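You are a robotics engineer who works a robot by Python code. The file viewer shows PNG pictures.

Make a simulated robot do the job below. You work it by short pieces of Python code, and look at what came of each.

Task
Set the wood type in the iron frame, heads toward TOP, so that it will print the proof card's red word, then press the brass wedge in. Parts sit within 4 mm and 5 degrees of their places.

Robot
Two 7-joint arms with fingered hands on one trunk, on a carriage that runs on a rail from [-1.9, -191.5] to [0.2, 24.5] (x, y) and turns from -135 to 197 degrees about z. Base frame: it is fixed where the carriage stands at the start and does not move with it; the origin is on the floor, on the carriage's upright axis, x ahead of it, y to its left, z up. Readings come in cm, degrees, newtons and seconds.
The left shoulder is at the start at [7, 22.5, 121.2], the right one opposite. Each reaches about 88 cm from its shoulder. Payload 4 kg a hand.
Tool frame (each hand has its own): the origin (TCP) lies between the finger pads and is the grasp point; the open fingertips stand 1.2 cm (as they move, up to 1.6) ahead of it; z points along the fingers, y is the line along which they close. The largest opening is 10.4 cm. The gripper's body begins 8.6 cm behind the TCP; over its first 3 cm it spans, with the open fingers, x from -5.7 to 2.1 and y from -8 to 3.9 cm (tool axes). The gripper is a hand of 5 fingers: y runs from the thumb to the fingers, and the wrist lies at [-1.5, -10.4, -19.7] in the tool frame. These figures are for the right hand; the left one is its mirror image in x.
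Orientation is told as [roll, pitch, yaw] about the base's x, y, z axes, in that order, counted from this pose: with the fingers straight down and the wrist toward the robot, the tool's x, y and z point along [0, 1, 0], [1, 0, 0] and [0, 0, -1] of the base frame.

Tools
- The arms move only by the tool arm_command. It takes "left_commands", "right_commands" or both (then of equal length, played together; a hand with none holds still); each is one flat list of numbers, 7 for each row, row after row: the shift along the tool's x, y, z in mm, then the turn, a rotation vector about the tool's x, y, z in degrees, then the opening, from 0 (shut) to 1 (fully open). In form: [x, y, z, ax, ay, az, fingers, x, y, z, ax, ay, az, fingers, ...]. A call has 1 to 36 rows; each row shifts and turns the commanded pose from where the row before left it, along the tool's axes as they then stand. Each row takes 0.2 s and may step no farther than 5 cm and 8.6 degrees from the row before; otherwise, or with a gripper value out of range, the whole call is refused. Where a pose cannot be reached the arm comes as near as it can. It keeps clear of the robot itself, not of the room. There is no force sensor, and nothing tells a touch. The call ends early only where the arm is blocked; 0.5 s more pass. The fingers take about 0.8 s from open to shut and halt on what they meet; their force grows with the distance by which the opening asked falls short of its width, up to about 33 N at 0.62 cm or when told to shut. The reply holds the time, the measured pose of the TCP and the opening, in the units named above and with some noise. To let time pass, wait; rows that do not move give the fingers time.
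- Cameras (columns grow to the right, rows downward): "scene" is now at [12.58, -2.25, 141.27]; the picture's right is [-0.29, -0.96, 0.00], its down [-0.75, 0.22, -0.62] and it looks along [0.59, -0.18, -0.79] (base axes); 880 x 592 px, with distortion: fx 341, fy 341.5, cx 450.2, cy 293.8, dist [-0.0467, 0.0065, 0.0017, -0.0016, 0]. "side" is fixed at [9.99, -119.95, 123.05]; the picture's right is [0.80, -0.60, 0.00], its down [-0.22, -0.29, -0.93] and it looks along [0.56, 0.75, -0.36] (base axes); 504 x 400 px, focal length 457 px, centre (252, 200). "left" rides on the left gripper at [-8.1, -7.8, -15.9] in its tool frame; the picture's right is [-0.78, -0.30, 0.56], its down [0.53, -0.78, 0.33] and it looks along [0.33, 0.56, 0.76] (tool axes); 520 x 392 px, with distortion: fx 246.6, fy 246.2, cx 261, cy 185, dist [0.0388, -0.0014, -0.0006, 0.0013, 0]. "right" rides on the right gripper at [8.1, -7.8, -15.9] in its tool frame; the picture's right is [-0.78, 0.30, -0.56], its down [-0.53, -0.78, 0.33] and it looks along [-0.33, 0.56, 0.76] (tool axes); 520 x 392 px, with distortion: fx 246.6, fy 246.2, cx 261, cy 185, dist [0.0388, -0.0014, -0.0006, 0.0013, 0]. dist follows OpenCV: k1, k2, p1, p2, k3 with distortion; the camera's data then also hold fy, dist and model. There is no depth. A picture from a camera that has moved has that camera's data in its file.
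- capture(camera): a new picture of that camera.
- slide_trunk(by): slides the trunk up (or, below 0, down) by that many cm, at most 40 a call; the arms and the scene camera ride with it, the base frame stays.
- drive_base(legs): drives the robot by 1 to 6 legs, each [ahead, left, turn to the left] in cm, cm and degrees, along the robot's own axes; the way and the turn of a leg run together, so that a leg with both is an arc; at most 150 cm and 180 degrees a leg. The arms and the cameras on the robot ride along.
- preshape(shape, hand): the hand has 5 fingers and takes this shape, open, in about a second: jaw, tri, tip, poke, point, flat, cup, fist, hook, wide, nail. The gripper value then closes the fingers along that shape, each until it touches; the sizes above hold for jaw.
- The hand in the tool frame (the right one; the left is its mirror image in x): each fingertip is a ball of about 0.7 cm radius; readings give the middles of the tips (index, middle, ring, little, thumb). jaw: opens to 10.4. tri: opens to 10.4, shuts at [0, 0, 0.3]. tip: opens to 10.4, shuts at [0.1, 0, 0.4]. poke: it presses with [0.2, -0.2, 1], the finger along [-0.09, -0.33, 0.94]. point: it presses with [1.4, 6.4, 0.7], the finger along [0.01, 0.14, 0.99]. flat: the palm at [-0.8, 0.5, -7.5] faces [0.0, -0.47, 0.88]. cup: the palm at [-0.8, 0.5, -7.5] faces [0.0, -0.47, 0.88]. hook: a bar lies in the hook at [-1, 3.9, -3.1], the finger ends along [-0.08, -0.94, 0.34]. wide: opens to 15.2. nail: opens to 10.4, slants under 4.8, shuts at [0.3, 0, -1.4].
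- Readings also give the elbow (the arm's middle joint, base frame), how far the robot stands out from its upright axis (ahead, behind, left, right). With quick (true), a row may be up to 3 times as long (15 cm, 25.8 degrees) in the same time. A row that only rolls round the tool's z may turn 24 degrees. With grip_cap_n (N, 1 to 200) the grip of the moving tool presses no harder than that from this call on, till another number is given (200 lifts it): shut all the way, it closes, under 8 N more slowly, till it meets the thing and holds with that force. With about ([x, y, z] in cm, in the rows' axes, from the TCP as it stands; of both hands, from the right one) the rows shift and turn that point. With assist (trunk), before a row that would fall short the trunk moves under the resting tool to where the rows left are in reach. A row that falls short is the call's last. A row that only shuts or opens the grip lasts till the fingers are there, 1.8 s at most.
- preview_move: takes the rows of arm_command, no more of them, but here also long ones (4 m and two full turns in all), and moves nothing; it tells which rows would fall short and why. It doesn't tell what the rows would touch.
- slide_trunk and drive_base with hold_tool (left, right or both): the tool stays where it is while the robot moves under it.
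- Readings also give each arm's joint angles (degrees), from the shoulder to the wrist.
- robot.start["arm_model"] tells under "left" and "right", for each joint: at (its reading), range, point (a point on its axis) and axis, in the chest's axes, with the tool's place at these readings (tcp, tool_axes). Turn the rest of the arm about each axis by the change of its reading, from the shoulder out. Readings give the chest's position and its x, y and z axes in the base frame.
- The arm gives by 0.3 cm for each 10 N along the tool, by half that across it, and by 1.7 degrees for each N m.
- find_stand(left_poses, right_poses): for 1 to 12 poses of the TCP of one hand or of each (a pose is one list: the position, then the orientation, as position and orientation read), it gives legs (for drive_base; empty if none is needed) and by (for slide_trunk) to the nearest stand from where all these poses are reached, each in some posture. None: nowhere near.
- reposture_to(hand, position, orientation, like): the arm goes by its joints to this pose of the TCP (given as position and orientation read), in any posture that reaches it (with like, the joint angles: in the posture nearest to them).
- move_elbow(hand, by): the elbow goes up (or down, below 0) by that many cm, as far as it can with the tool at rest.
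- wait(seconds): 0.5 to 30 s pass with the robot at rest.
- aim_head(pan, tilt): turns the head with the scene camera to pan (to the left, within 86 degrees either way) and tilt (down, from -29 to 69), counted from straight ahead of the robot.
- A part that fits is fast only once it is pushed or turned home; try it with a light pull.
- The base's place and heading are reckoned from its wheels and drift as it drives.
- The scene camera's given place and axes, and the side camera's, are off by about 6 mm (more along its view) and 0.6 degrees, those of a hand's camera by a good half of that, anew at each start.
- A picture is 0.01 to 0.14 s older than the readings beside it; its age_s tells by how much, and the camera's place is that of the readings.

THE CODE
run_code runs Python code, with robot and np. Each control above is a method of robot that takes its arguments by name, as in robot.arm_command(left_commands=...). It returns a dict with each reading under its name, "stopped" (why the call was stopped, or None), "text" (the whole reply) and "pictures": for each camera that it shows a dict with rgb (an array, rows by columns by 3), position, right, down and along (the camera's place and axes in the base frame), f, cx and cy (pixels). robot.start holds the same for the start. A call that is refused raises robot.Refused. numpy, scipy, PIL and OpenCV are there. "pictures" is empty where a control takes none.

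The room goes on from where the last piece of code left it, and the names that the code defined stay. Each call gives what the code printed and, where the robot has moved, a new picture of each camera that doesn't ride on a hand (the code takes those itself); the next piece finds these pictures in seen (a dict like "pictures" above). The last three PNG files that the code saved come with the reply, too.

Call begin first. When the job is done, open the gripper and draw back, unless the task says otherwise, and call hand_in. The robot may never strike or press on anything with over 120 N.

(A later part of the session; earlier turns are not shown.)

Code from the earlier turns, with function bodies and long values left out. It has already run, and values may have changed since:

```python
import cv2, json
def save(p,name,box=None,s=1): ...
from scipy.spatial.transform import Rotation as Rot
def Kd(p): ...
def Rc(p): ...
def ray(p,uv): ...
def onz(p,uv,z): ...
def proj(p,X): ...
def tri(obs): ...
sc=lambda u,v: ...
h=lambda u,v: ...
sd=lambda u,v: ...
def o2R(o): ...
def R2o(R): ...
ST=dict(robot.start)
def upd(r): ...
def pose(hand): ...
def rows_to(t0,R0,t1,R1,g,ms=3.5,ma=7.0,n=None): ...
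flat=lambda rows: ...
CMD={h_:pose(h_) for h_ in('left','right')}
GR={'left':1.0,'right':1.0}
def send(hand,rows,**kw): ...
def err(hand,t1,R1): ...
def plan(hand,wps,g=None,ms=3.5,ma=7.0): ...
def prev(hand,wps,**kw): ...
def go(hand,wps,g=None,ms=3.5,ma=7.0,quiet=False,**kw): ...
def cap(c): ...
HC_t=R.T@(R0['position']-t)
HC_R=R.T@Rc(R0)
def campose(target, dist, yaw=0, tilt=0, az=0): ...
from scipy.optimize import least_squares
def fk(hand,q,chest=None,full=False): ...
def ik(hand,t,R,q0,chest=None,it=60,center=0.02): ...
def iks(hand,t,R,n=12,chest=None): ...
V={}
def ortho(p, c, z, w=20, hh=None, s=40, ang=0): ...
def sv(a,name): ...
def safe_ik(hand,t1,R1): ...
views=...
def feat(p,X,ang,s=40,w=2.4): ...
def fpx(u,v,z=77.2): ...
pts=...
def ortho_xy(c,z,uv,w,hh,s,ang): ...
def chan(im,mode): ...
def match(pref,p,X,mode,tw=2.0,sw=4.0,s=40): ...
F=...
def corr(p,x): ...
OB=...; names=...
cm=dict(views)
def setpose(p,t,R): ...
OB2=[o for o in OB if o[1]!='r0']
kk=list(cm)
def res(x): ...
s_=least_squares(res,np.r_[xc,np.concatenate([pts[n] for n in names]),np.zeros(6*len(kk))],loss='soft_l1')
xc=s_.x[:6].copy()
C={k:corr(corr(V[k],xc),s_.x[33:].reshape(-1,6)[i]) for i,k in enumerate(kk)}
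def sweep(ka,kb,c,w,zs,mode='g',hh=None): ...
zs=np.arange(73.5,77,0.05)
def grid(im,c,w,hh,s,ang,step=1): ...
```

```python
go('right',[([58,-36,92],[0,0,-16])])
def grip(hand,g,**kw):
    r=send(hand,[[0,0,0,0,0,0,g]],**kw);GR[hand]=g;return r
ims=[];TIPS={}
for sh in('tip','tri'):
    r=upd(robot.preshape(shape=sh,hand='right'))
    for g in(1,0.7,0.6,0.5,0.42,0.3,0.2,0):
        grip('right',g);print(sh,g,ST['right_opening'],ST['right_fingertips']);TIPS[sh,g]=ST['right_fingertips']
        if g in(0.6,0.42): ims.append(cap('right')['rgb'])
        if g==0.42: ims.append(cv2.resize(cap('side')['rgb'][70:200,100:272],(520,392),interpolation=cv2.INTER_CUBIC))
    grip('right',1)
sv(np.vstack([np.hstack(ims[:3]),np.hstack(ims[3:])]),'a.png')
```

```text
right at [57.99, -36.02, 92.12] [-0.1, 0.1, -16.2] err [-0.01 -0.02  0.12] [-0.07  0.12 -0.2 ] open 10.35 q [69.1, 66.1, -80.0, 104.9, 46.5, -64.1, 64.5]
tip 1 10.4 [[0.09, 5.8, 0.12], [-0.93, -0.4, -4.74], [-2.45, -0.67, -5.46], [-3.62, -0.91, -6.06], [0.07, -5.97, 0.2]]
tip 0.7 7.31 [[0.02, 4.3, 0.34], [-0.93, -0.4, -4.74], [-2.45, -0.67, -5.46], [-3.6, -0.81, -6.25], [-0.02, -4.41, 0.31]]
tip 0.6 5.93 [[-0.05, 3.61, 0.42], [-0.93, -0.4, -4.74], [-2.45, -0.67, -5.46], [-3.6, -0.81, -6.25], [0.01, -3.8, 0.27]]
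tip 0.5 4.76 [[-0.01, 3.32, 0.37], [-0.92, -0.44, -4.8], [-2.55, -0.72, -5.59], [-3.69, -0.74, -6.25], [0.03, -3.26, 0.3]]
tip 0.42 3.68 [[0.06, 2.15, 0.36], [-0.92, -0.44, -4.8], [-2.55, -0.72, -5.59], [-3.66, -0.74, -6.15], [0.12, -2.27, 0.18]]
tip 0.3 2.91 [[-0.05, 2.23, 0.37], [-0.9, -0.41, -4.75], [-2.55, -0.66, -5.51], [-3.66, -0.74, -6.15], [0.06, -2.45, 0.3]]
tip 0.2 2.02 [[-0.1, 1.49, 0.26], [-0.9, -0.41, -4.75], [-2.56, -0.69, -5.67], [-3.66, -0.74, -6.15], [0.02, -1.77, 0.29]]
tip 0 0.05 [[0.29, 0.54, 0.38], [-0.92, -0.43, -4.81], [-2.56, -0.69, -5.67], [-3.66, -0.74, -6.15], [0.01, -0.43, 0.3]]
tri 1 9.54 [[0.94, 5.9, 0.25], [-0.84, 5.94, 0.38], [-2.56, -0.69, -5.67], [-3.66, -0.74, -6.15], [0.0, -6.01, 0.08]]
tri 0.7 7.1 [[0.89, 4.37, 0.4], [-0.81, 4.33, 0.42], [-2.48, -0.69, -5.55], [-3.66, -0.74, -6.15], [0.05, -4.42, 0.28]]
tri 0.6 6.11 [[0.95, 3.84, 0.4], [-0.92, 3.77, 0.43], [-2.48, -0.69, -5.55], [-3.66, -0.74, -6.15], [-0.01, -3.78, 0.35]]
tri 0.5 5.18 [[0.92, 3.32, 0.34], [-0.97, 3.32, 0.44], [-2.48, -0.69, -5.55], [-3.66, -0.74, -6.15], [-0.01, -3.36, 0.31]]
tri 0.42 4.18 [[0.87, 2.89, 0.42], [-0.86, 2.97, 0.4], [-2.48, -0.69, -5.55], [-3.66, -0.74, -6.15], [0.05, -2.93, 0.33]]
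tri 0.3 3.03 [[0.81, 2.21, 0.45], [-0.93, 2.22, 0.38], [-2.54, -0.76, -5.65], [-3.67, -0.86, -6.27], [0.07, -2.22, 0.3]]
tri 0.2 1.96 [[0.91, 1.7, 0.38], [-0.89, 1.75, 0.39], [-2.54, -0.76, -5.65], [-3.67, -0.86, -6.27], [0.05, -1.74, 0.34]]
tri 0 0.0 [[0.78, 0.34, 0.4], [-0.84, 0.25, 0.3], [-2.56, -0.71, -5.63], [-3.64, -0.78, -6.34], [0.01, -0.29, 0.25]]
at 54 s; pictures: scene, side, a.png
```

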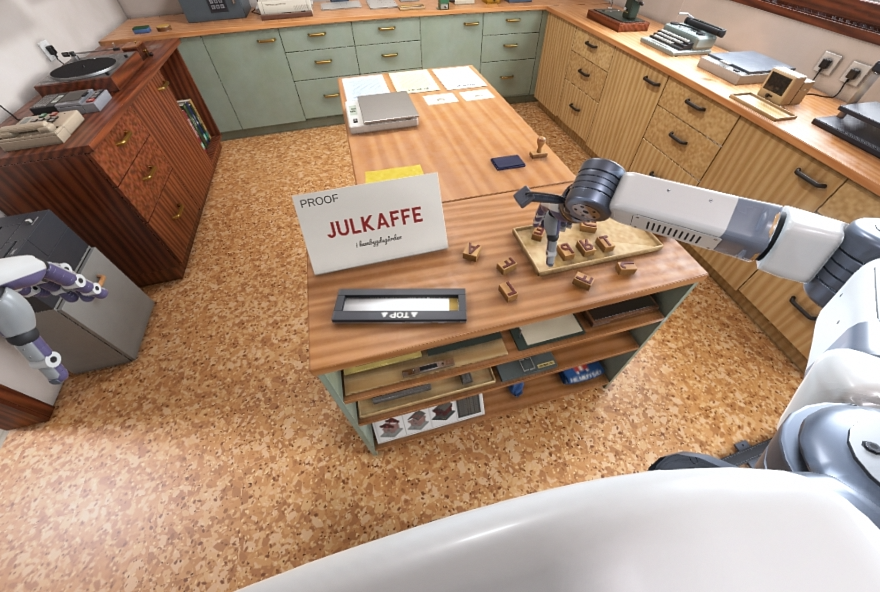

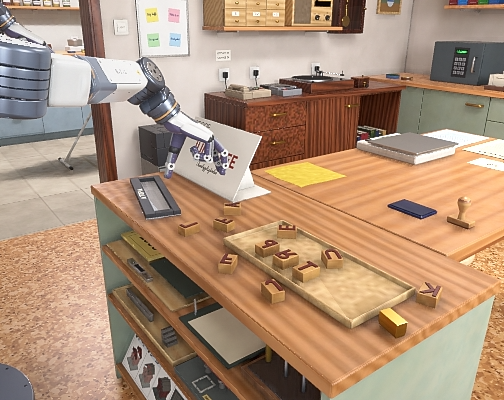

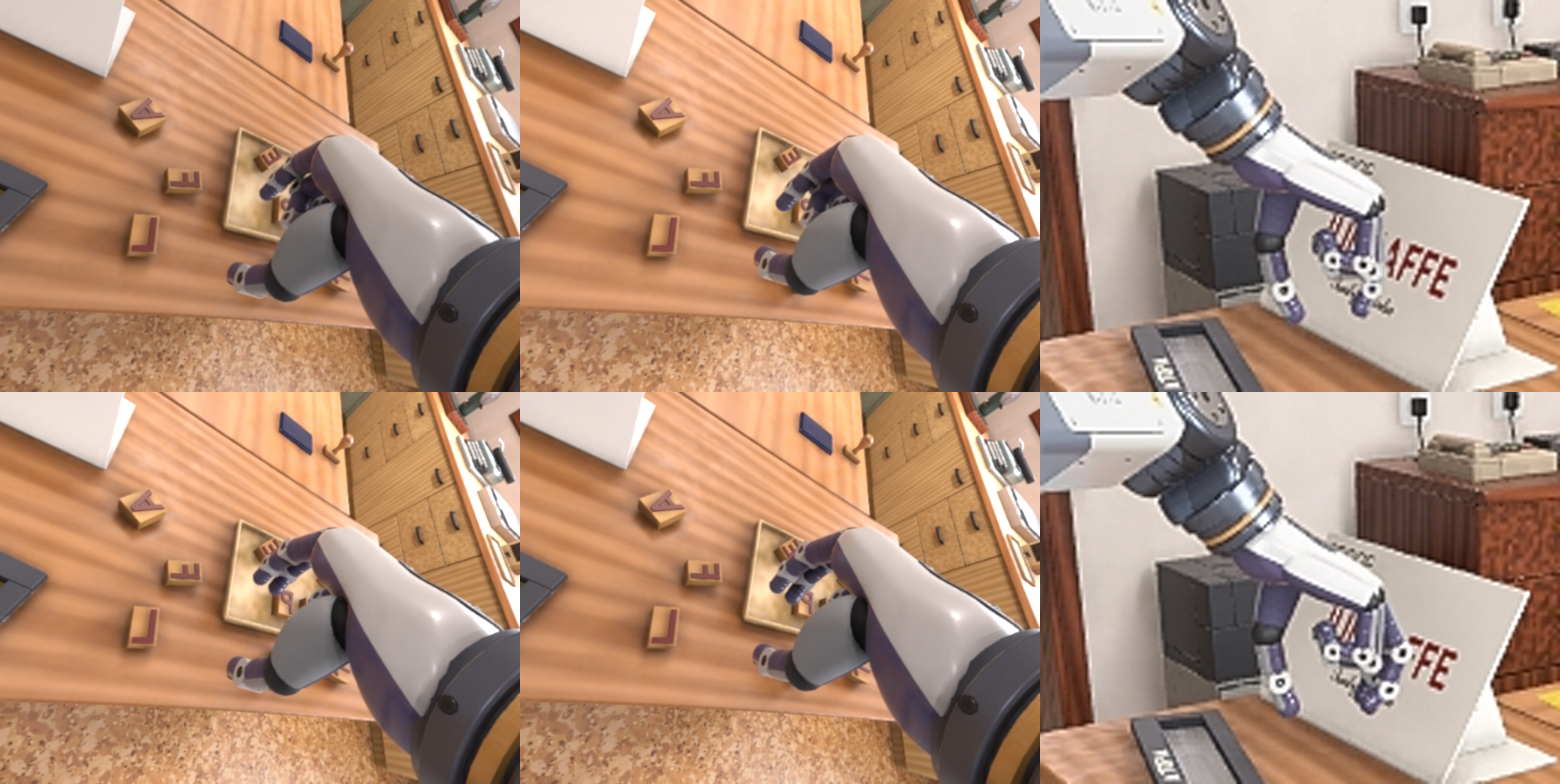

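```python
go('right',[([58,-30,96],[0,0,-16])])
def drive(dy):
    b0=np.array(ST['robot x, y, heading'])
    r=upd(robot.drive_base(legs=[[0,float(dy),0]]))
    for h_ in CMD: CMD[h_]=pose(h_)
    print('base',b0,'->',ST['robot x, y, heading'],ST['chest position'])
    return r
drive(-42)
for k,(t1,R1) in {'g1':campose([60,-62,76],30,-30),'g2':campose([66,-84,76],30,-30,10,0),'g3':(np.array([64,-86,88.]),o2R([0,0,-16])),'g4':(np.array([58,-66,88.]),o2R([0,0,-16]))}.items():
    ok=safe_ik('right',t1,R1);print(k,t1,ok)
    if ok[0]:
        go('right',[(t1,R1)]);V[k]=cap('right')
sv(np.vstack([np.hstack([V[k]['rgb'] for k in kk_]) for kk_ in(('g1','g2'),('g3','g4'))]),'a.png')
sv(ortho(corr(V['g1'],xc),[66,-58],77.1,36,30,32),'b.png')
sv(ortho(corr(V['g2'],xc),[70,-76],77.1,30,30,32),'c.png')
```

```text
right at [57.92, -30.23, 96.08] [-0.1, 0.1, -16.2] err [-0.08 -0.23  0.08] [-0.07  0.12 -0.2 ] open 9.67 q [72.5, 60.7, -77.6, 109.7, 47.0, -74.9, 68.9]
base [0.2  0.14 0.1 ] -> [-0.57, -41.66, -0.4] [-0.55, -41.84, 121.15]
g1 [ 56.19 -61.58  87.14] (np.True_, array([ 61.27,  48.86, -71.6 ,  89.86,  76.17, -67.09,  73.78]), np.float64(3.891802844472395e-14), np.float64(47.90660107635027))
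right at [56.27, -61.75, 86.98] [23.6, 34.1, -22.9] err [ 0.08 -0.17 -0.16] [-0.03  0.29 -0.13] open 9.67 q [61.1, 49.1, -71.5, 89.8, 76.3, -67.2, 73.8]
g2 [ 60.3  -83.79  86.31] (np.True_, array([ 54.72,  57.2 , -58.36,  63.57,  90.39, -61.69,  28.54]), np.float64(1.4210854715202004e-14), np.float64(53.31443885337932))
right at [60.21, -83.62, 86.23] [27.4, 24.3, -17.6] err [-0.09  0.17 -0.08] [-0.04 -0.05  0.11] open 9.67 q [57.7, 58.6, -64.5, 64.3, 93.7, -59.3, 28.7]
g3 [ 64. -86.  88.] (np.True_, array([ 59.98,  59.7 , -69.09,  80.45,  51.11, -53.23,  44.66]), np.float64(2.842170943040401e-14), np.float64(61.76935137335373))
right at [64.07, -85.88, 88.02] [0.2, -0.3, -16.1] err [0.07 0.12 0.02] [ 0.11 -0.34 -0.1 ] open 9.67 q [62.5, 60.0, -73.2, 80.0, 52.1, -51.5, 45.8]
g4 [ 58. -66.  88.] (np.True_, array([ 59.85,  49.53, -74.71, 105.23,  33.81, -75.37,  74.92]), np.float64(0.0), np.float64(38.765818683220246))
right at [57.99, -65.59, 88.06] [-0.3, -0.2, -16.0] err [-0.01  0.41  0.06] [-0.34 -0.11 -0.  ] open 9.67 q [61.8, 49.3, -76.9, 105.5, 34.2, -75.7, 76.2]
at 68 s; pictures: scene, side, a.png, b.png, c.png
```

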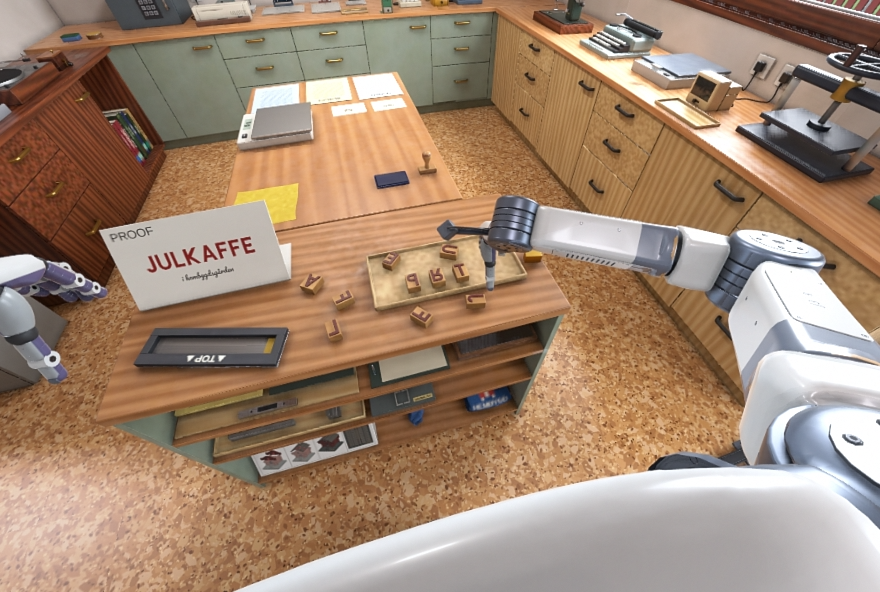

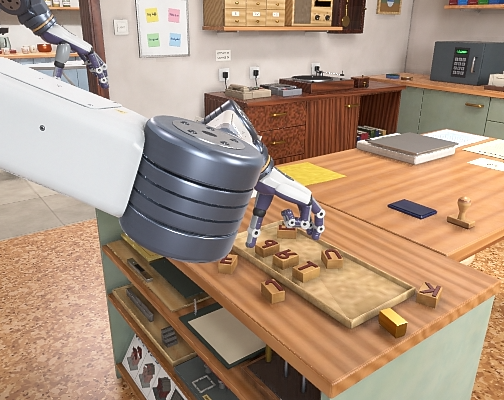

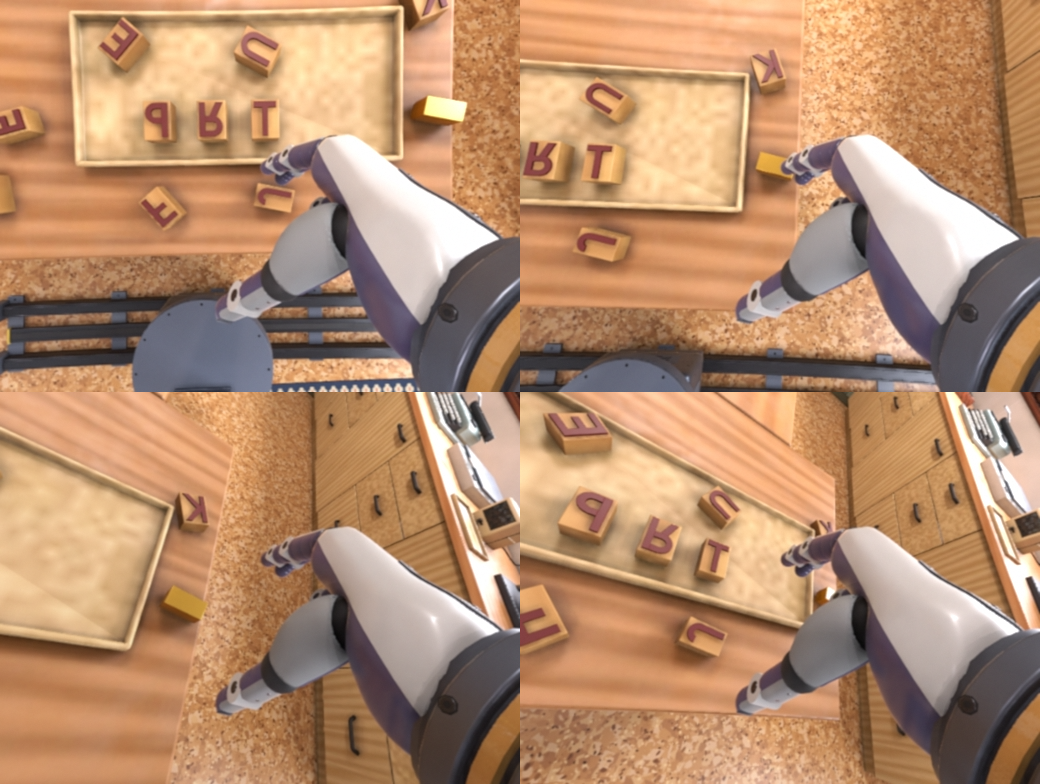

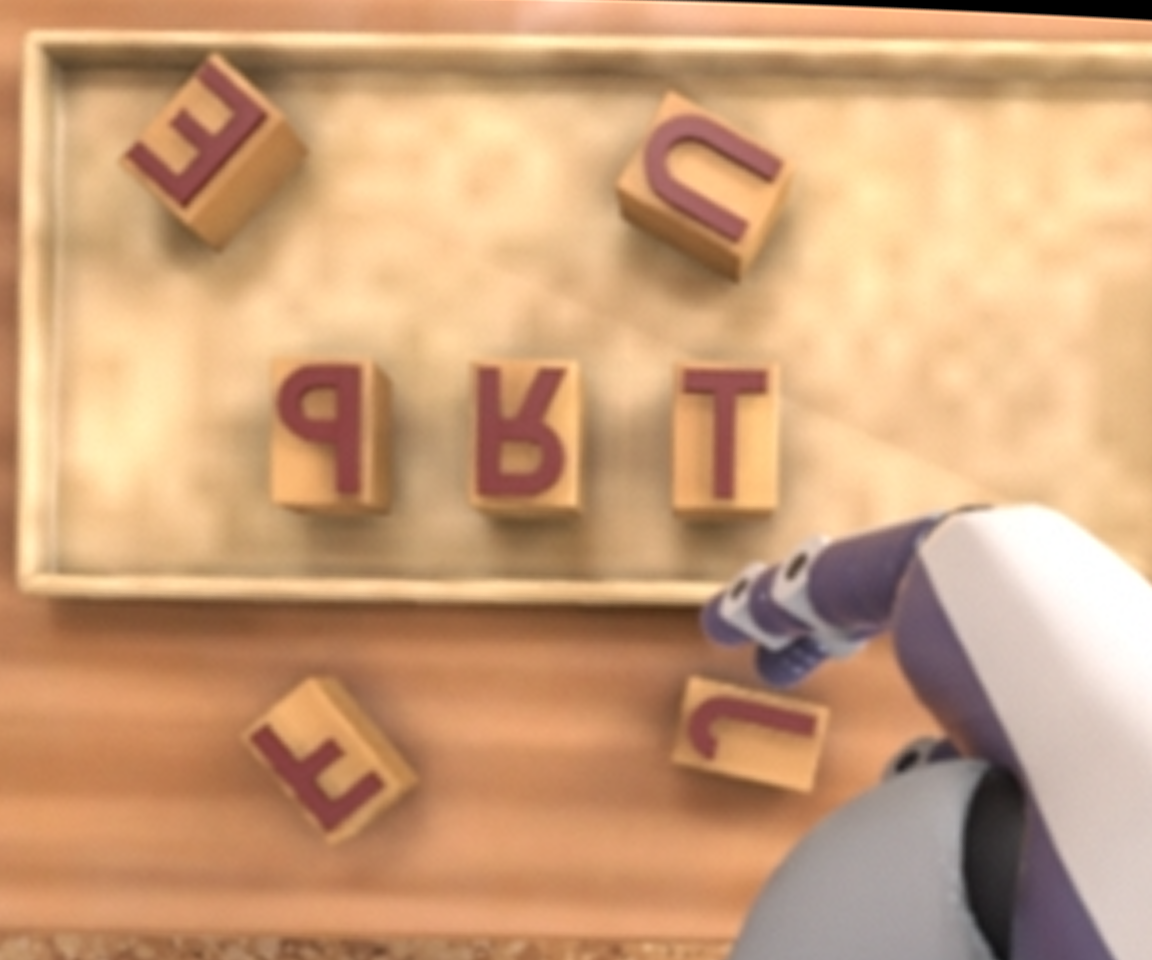

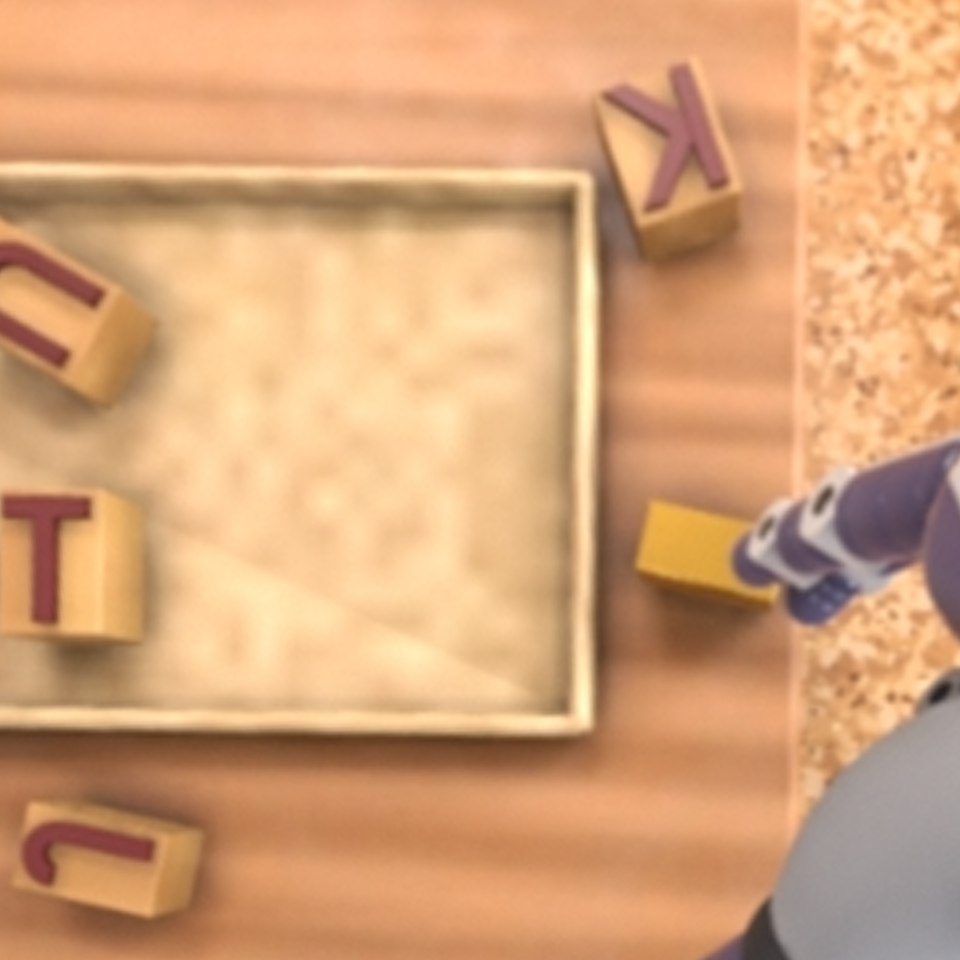

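```python
def yawrange(x,y,z=77,cz=121.2,mm=8):
    ch=(np.array([0,0,cz]),np.eye(3));t=np.array([x,y,z],float)
    q0,e,m=ik('right',t,o2R([0,0,0]),[58,52,-78,85,42,-50,50],ch);out=[]
    if e>0.1: return None
    for sg in(-1,1):
        q=q0;last=0
        for yaw in range(10,181,10):
            q,e,m=ik('right',t,o2R([0,0,sg*yaw]),q,ch,it=25)
            if e>0.1 or m<mm: break
            last=sg*yaw
        out.append(last)
    return out
for cz in(121.2,111):
    print(cz)
    for x in(56,62,68,75,80):
        print(x,[(y,yawrange(x,y,cz=cz)) for y in(20,5,-10,-22,-35,-48)])
```

```text
121.2
56 [(20, [0, 80]), (5, [-60, 130]), (-10, [-50, 180]), (-22, [-70, 180]), (-35, [-90, 150]), (-48, [-150, 80])]
62 [(20, None), (5, [-50, 100]), (-10, [-100, 110]), (-22, [-90, 110]), (-35, [-130, 90]), (-48, [-120, 50])]
68 [(20, None), (5, [-20, 70]), (-10, [-70, 80]), (-22, [-90, 70]), (-35, [-100, 60]), (-48, [-90, 20])]
75 [(20, None), (5, None), (-10, [-30, 40]), (-22, [-50, 30]), (-35, [-50, 20]), (-48, None)]
80 [(20, None), (5, None), (-10, None), (-22, None), (-35, None), (-48, None)]
111
56 [(20, [0, 100]), (5, [-50, 150]), (-10, [-50, 170]), (-22, [-60, 170]), (-35, [-80, 140]), (-48, [-120, 110])]
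62 [(20, [0, 0]), (5, [-60, 120]), (-10, [-70, 140]), (-22, [-80, 140]), (-35, [-100, 110]), (-48, [-140, 70])]
68 [(20, None), (5, [-40, 80]), (-10, [-90, 100]), (-22, [-110, 90]), (-35, [-110, 70]), (-48, [-100, 40])]
75 [(20, None), (5, [-10, 40]), (-10, [-50, 60]), (-22, [-70, 50]), (-35, [-70, 40]), (-48, [-60, 0])]
80 [(20, None), (5, None), (-10, [-20, 20]), (-22, [-40, 20]), (-35, [-40, 0]), (-48, None)]
at 68 s; pictures: none, as the robot has not moved
```

```python
from scipy.optimize import minimize
from scipy.ndimage import map_coordinates
go('right',[([58,-66,102],[0,0,-16])])
r=upd(robot.slide_trunk(by=-12))
for h_ in CMD: CMD[h_]=pose(h_)
print(ST['chest position'],ST['right_position'],ST['left_position'],ST['right_elbow'])
def Rz(a): return Rot.from_euler('z',a,degrees=True).as_matrix()
def box_edges(c,R,l,w,hh,cam):
    # c = centre of top face; R columns: long axis, width axis, up
    P=lambda i,j,k: c+R@np.array([i*l/2,j*w/2,-k*hh])
    E=[];cs=[(1,1),(1,-1),(-1,-1),(-1,1)];vis=[]
    for n in range(4):
        a,b=cs[n],cs[(n+1)%4];E.append((P(*a,0),P(*b,0)))
        m=(P(*a,0)+P(*b,0))/2;nr=m-c;nr/=np.linalg.norm(nr);d=cam-m
        vis.append(nr@d/np.linalg.norm(d)>0.12)
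    for n in range(4):
        a,b=cs[n],cs[(n+1)%4]
        if vis[n]: E.append((P(*a,1),P(*b,1)))
        if vis[n] or vis[n-1]: E.append((P(*a,0),P(*a,1)))
    return E
def prep(p):
    if 'lg' not in p:
        im=p['rgb'].astype('f4');p['lg']=np.log(cv2.GaussianBlur(im,(0,0),0.6)+15)
        s=im.sum(2)+20;wood=((im[...,0]-im[...,2])/s>0.10)&((im[...,1]-im[...,2])/s>0.035)
        p['wood']=cv2.erode(wood.astype('u1'),np.ones((3,3))).astype('f4')
    return p
def samp(a,uv): return cv2.remap(a,uv[:,0].astype('f4')[None],uv[:,1].astype('f4')[None],cv2.INTER_CUBIC,borderMode=cv2.BORDER_REPLICATE)[0]
def edge_score(p,E,n=14,d=0.8,mask='wood'):
    prep(p);tt=np.linspace(0.08,0.92,n)[:,None]
    X=np.concatenate([a+(b-a)*tt for a,b in E]);uv=proj(p,X).reshape(len(E),n,2)
    dr=uv[:,-1]-uv[:,0];ln=np.linalg.norm(dr,axis=1,keepdims=True);nr=(np.c_[-dr[:,1],dr[:,0]]/ln)[:,None]
    g=(samp(p['lg'],(uv+d*nr).reshape(-1,2))-samp(p['lg'],(uv-d*nr).reshape(-1,2))).reshape(len(E),n,3)
    if mask: g=g*np.clip(samp(p[mask],uv.reshape(-1,2)),0,1).reshape(len(E),n,1)
    return float(np.sum(np.sqrt(np.linalg.norm(g.mean(1),axis=1)+0.01)*np.sqrt(ln[:,0])))
def draw(p,E,c=None,r=45,s=6,col=(0,255,0)):
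    if c is None: c=proj(p,np.mean([a for a,b in E],0))[0]
    M=np.array([[s,0,s*(r-c[0])],[0,s,s*(r-c[1])]],float)
    im=cv2.warpAffine(p['rgb'],M,(int(2*r*s),int(2*r*s)),flags=cv2.INTER_CUBIC)
    for a,b in E:
        uv=proj(p,a+(b-a)*np.linspace(0,1,9)[:,None])@M[:,:2].T+M[:,2]
        cv2.polylines(im,[np.round(uv*16).astype('i4')],False,col,1,cv2.LINE_AA,4)
    return im
BL=4.4;BH=2.1;ZT=74.95
def fitbox(ps,x,y,yaw,w,z=ZT+BH,l=BL,hh=BH,free=(),rad=0.6):
    ps=ps if isinstance(ps,list) else [ps]
    x0=dict(x=x,y=y,yaw=yaw,w=w,z=z,l=l,hh=hh);keys=['x','y','yaw']+list(free);scl=np.array([12 if k=='yaw' else 1 for k in keys])
    def mk(v):
        d=dict(x0);d.update({k:x0[k]+v[i]*scl[i] for i,k in enumerate(keys)});return d
    Ef=lambda d,p:box_edges(np.array([d['x'],d['y'],d['z']]),Rz(d['yaw']),d['l'],d['w'],d['hh'],np.array(p['position']))
    f=lambda v:-sum(edge_score(p,Ef(mk(v),p)) for p in ps)
    gr=np.arange(-rad,rad+1e-6,0.12);z_=[0]*len(free)
    cands=sorted([(f([a,b,0]+z_),a,b) for a in gr for b in gr])[:3]
    best=min((minimize(f,np.array([a,b,0]+z_,float),method='Nelder-Mead',options=dict(initial_simplex=np.array([a,b,0]+z_)+np.vstack([np.zeros(len(keys)),0.1*np.eye(len(keys))]),xatol=0.004,fatol=0.005)) for _,a,b in cands),key=lambda r:r.fun)
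    d=mk(best.x);d={k:round(float(v),3) for k,v in d.items()}
    return d,[draw(p,Ef(d,p),r=36,s=4.5) for p in ps]
ims=[]
for n,g in(('A',(74.1,-26.1,-35,3.7)),('F1',(66.2,-32.9,103,2.7)),('L',(58.3,-30,188,2.7))):
    d,im=fitbox([C[k] for k in('t1','t2','f6','f7')],*g,free=('w','l','z','hh'),rad=0.36);print(n,d);ims.append(np.hstack(im))
sv(np.vstack(ims),'a.png')
```

```text
right at [58.2, -65.89, 102.25] [-0.2, -0.1, -16.0] err [0.2  0.11 0.25] [-0.22 -0.04 -0.  ] open 9.67 q [74.2, 50.6, -68.7, 109.8, 48.3, -89.2, 68.9]
[-0.45, -41.67, 109.18] [58.15, -65.85, 90.23] [44.56, -6.98, 96.19] [28.5, -89.4, 103.92]
A {'x': 74.686, 'y': -26.116, 'yaw': -37.065, 'w': 3.774, 'z': 76.969, 'l': 4.263, 'hh': 2.111}
F1 {'x': 66.96, 'y': -33.262, 'yaw': 106.004, 'w': 3.549, 'z': 77.059, 'l': 4.328, 'hh': 2.3}
L {'x': 59.147, 'y': -30.188, 'yaw': 188.323, 'w': 2.609, 'z': 76.987, 'l': 4.512, 'hh': 2.407}
at 74 s; pictures: scene, side, a.png
```

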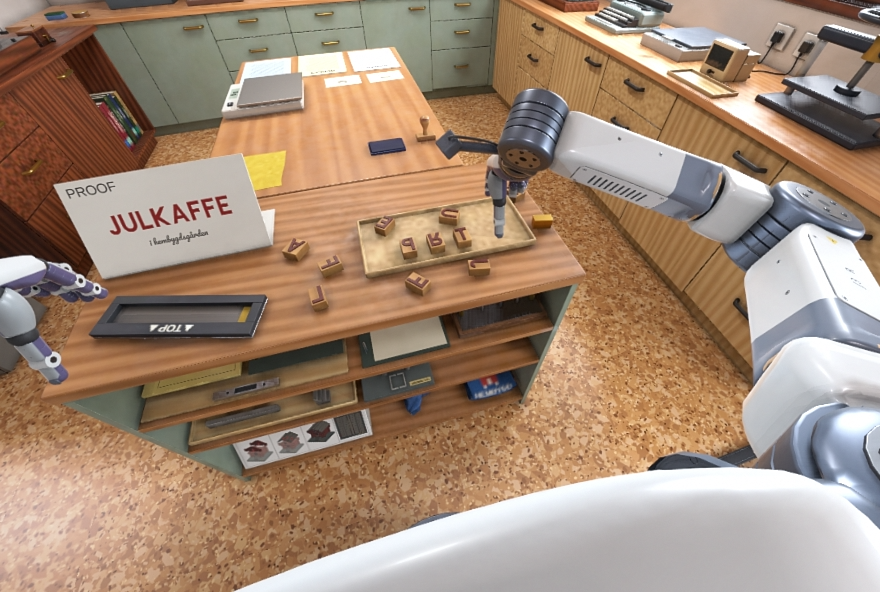

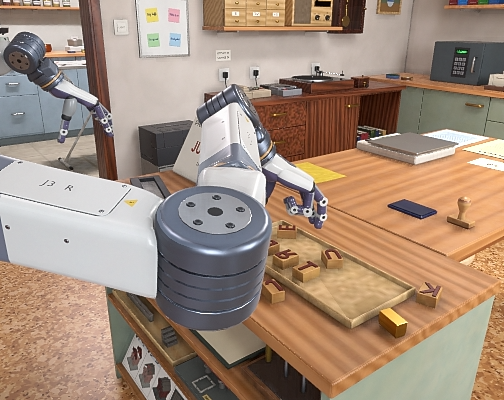

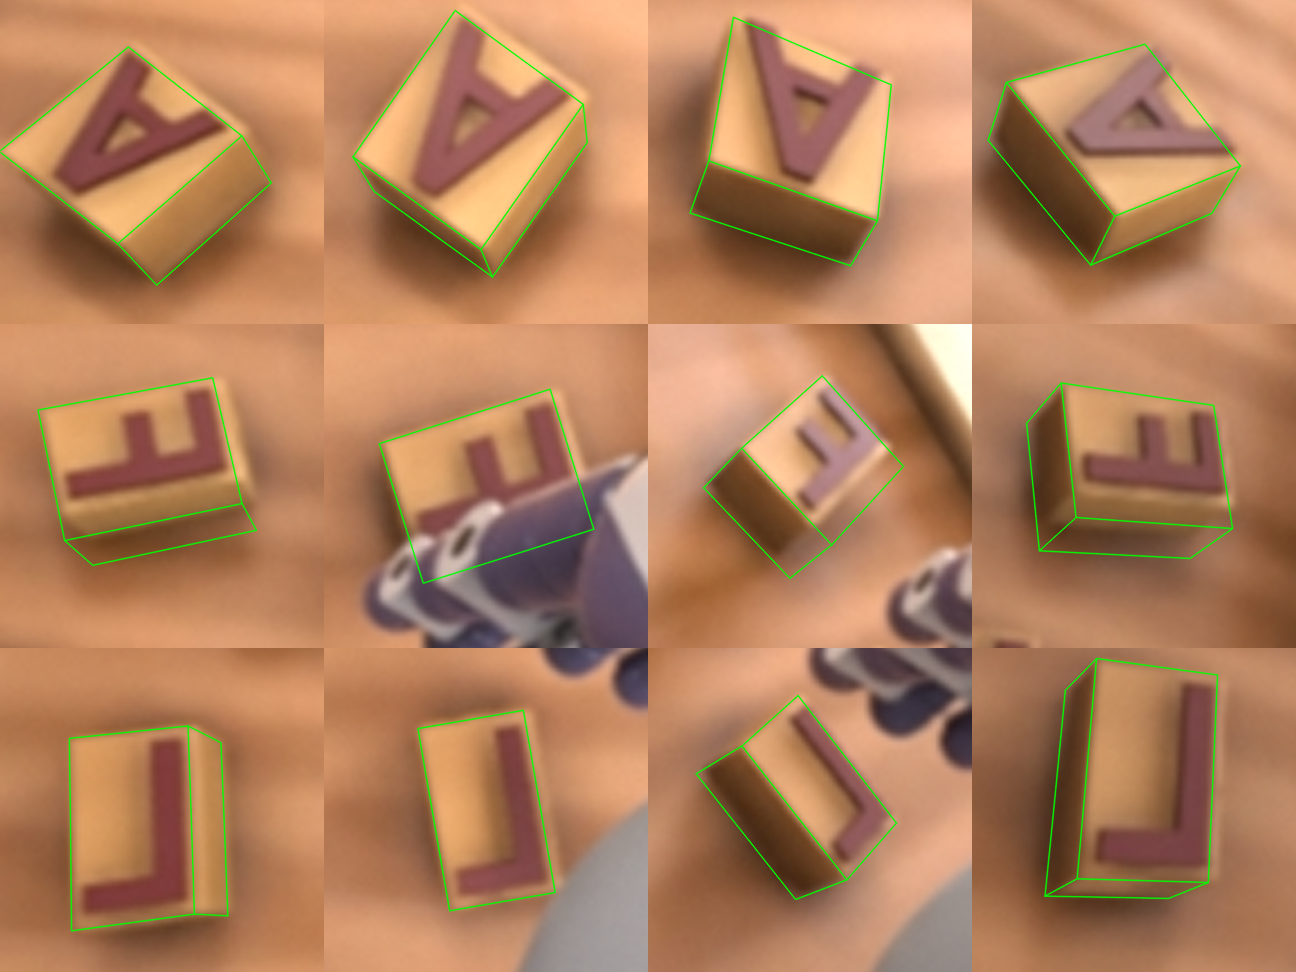

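```python
def cc(name='right'):
    p=cap(name); return corr(p,xc) if name=='right' else p
BL=4.45;BH=2.1
G={k:corr(V[k],xc) for k in('g1','g2','g3','g4')}
d,im=fitbox([G['g1'],G['g2'],G['g4']],58.06,-63.5,78,2.75,l=BL);print(d)
print(prev('right',[([d['x'],d['y'],88],[0,0,30]),([d['x'],d['y'],84],[0,0,d['yaw']]),([d['x'],d['y'],77],None)]))
go('right',[([d['x'],d['y'],88],[0,0,30])],g=0.68);p1=cc()
go('right',[([d['x'],d['y'],82],[0,0,d['yaw']])]);p2=cc()
ims=im[:2]
for p in(p1,p2):
    d2,im=fitbox(p,d['x'],d['y'],d['yaw'],2.75,l=BL);print(d2);ims+=im
sv(np.hstack(ims),'a.png');save(p2,'r.png',s=2)
```

```text
{'x': 58.095, 'y': -63.463, 'yaw': 78.987, 'w': 2.75, 'z': 77.05, 'l': 4.45, 'hh': 2.1}
every row is in reach
right fingertips at the last pose, as now bent (base frame): [[58.3, -57.6, 76.7], [60.1, -57.9, 76.6], [60.4, -64.7, 82.5], [61.5, -65.0, 83.2], [57.0, -69.3, 76.7]]
right at [58.21, -63.45, 88.06] [0.5, 0.1, 30.0] err [0.12 0.01 0.06] [ 0.38  0.34 -0.  ] open 6.97 q [70.8, 55.4, -67.3, 103.9, 71.2, -63.3, 17.1]
right at [58.16, -63.54, 82.02] [0.0, -0.3, 78.9] err [ 0.06 -0.08  0.02] [ 0.29 -0.06 -0.09] open 6.97 q [66.1, 47.6, -65.4, 81.4, 102.7, -70.1, -53.7]
{'x': 57.943, 'y': -63.583, 'yaw': 77.279, 'w': 2.75, 'z': 77.05, 'l': 4.45, 'hh': 2.1}
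{'x': 58.092, 'y': -63.57, 'yaw': 77.69, 'w': 2.75, 'z': 77.05, 'l': 4.45, 'hh': 2.1}
at 79 s; pictures: scene, side, a.png, r.png
```

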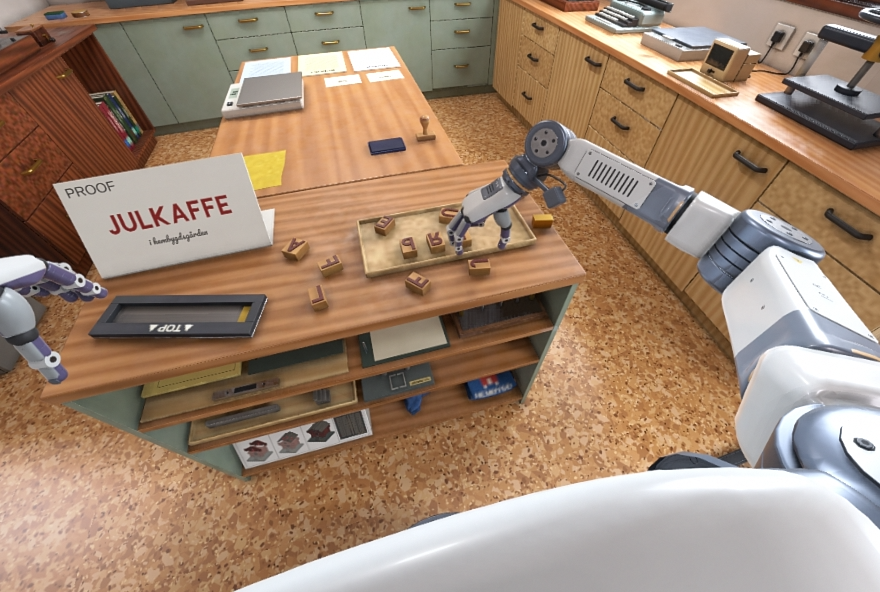

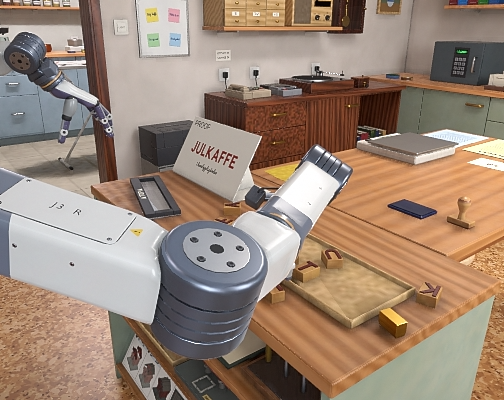

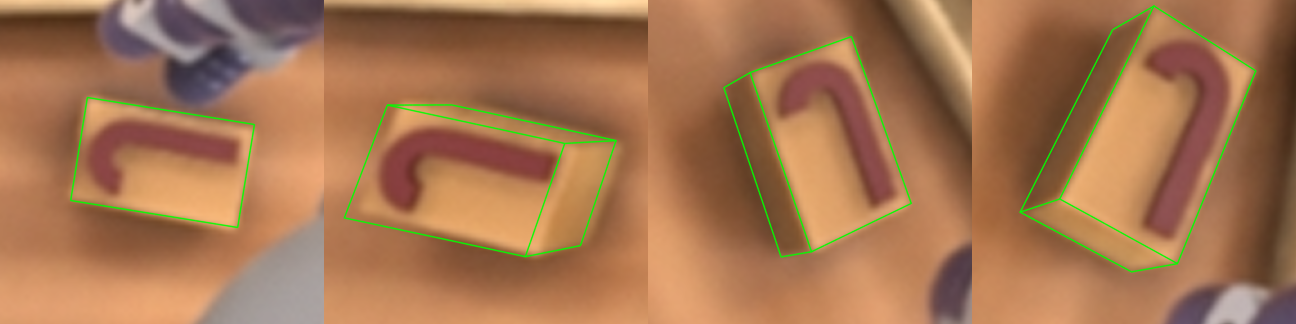

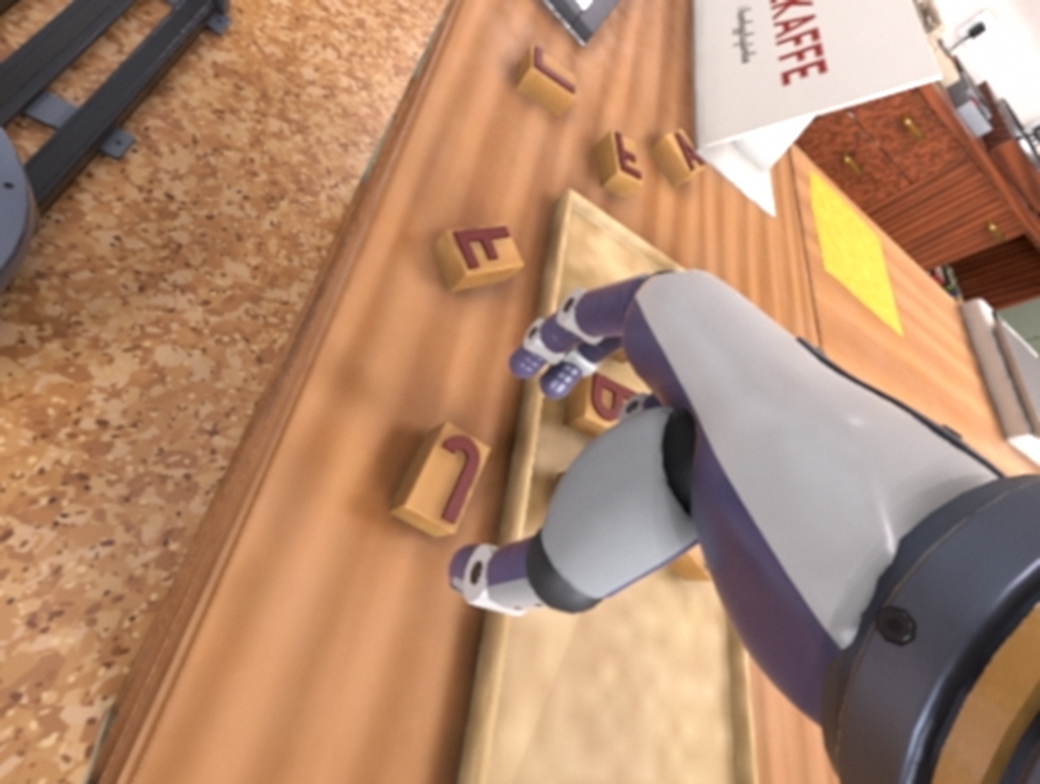

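```python
go('right',[([58.05,-63.55,79],[0,0,78])],ms=2)
go('right',[([58.05,-63.55,76.85],[0,0,78])],ms=1);p1=cc()
d1,im1=fitbox(p1,58.05,-63.55,78,2.75,l=BL);print(d1)
r=grip('right',0.0,grip_cap_n=7);print(r['text'])
p2=cc();d2,im2=fitbox(p2,58.05,-63.55,78,2.75,l=BL);print(d2)
E=box_edges(np.array([58.05,-63.55,77.05]),Rz(78),BL,2.75,BH,p2['position'])
sv(np.hstack([draw(p,E,r=60,s=5) for p in(p1,p2)]),'a.png')
```

```text
right at [58.1, -63.61, 78.99] [0.1, -0.2, 78.1] err [ 0.05 -0.06 -0.01] [0.22 0.06 0.1 ] open 6.97 q [64.4, 47.5, -67.6, 80.6, 102.5, -66.6, -55.0]
right at [58.18, -63.54, 76.71] [0.1, -0.2, 78.1] err [ 0.13  0.01 -0.14] [0.22 0.06 0.1 ] open 6.97 q [62.3, 46.9, -67.6, 79.2, 102.0, -65.1, -56.8]
{'x': 57.893, 'y': -63.57, 'yaw': 77.74, 'w': 2.75, 'z': 77.05, 'l': 4.45, 'hh': 2.1}
clock: 83.3
left_position: [44.56, -6.9, 96.13]
left_orientation: [0.0, 0.1, -0.2]
left_opening: 10.36
left_shape: jaw
left_fingertips: [[-0.71, 5.81, 0.29], [1.11, 5.88, 0.42], [2.79, 6.03, -0.1], [4.33, 5.75, -1.87], [0.06, -5.91, 0.18]]
left_joint angles: [63.1, 87.4, -48.1, 130.2, 73.7, -75.0, 43.9]
left_elbow: [10.13, 14.58, 109.06]
right_position: [58.18, -63.54, 76.72]
right_orientation: [0.0, -0.2, 78.1]
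right_opening: 4.09
right_shape: tri
right_fingertips: [[0.93, 2.7, 0.37], [-0.83, 2.75, 0.35], [-2.51, -0.74, -5.97], [-3.57, -0.67, -6.66], [0.05, -2.96, 0.38]]
right_joint angles: [62.3, 46.9, -67.6, 79.3, 102.0, -65.1, -56.8]
right_elbow: [28.73, -87.81, 98.25]
right joints allow a turn about the tool's z of: [210.0, -120.0]
trunk travel left (down, up): [-58.7, 35.3]
robot x, y, heading: [-0.57, -41.68, -0.4]
stands out: [65.2, 22.8, 88.3, 171.8]
chest position: [-0.41, -41.7, 109.03]
chest axes: [[1.0, -0.0055, 0.0], [0.0055, 1.0, 0.0], [0.0, 0.0, 1.0]]
head pan, tilt: [-16.6, 51.7]
{'x': 57.884, 'y': -63.658, 'yaw': 77.359, 'w': 2.75, 'z': 77.05, 'l': 4.45, 'hh': 2.1}
at 83 s; pictures: scene, side, a.png
```

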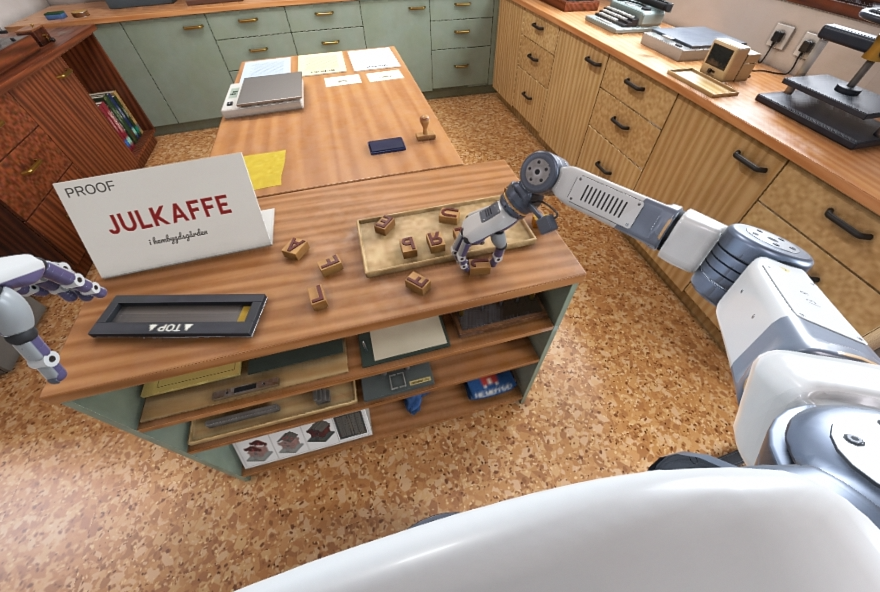

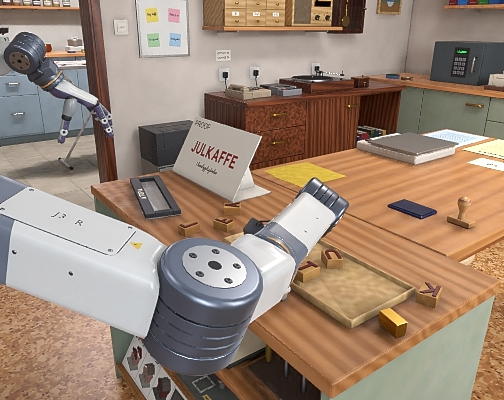

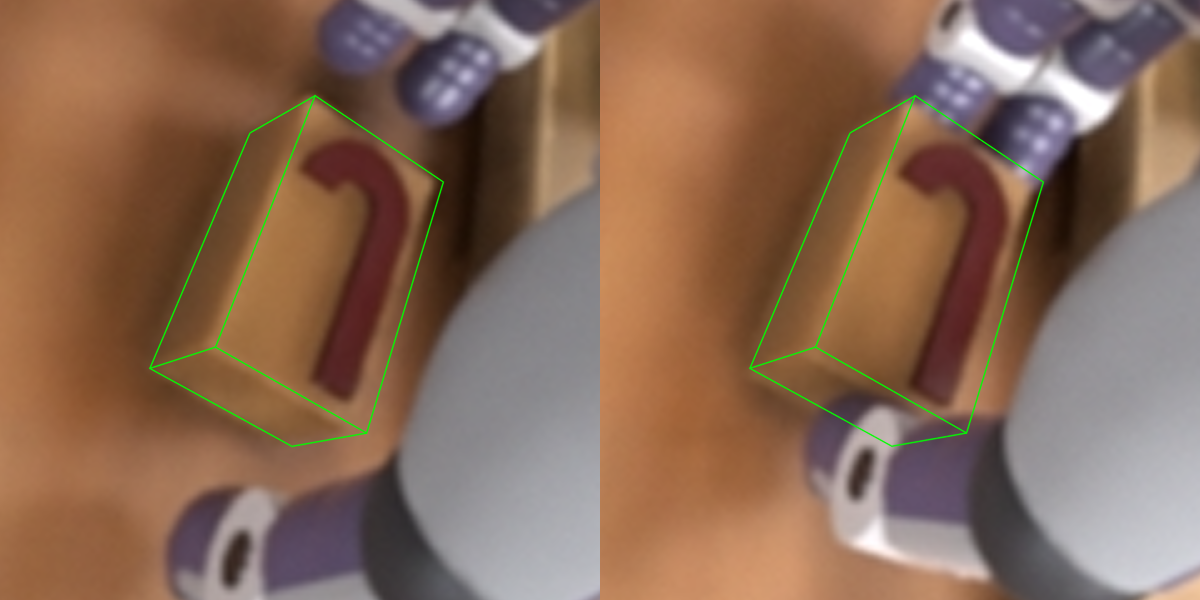

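```python
def incam(p,d):
    R=Rc(p);return R.T@(np.array([d['x'],d['y'],d['z']])-p['position']),R.T@Rz(d['yaw'])
HELD=incam(p2,d2);pJ=p2
go('right',[([58.05,-63.55,80],None)],ms=0.8)
go('right',[([58.05,-63.55,88],None),([60,-58,88],[0,0,-16])],ms=2.5,ma=6)
p3=cc()
def heldE(p,H,w,l=None,hh=None):
    R=Rc(p);return box_edges(p['position']+R@H[0],R@H[1],l or BL,w,hh or BH,p['position'])
a=draw(p3,heldE(p3,HELD,2.75),r=60,s=5)
drive(54)
p4=cc();print(ST['right_position'],ST['right_opening'],ST['right_fingertips'])
sv(np.hstack([a,draw(p4,heldE(p4,HELD,2.75),r=60,s=5)]),'a.png');save(p4,'r.png',s=2)
```

```text
right at [58.05, -63.7, 80.1] [0.0, -0.2, 78.1] err [ 0.   -0.15  0.1 ] [ 0.2  -0.04  0.1 ] open 4.02 q [64.7, 47.9, -66.4, 81.3, 102.3, -67.8, -54.2]
right at [60.13, -58.14, 87.97] [0.0, 0.0, -16.0] err [ 0.13 -0.14 -0.03] [0. 0. 0.] open 4.02 q [75.3, 38.2, -73.5, 103.9, 44.3, -91.1, 75.3]
base [ -0.57 -41.67  -0.4 ] -> [0.05, 11.2, -0.8] [0.26, 11.06, 109.12]
[60.49, -5.5, 88.0] 4.02 [[0.93, 2.61, 0.38], [-0.89, 2.64, 0.42], [-2.45, -0.5, -6.55], [-3.66, -0.49, -7.01], [0.05, -2.96, 0.38]]
at 92 s; pictures: scene, side, a.png, r.png
```

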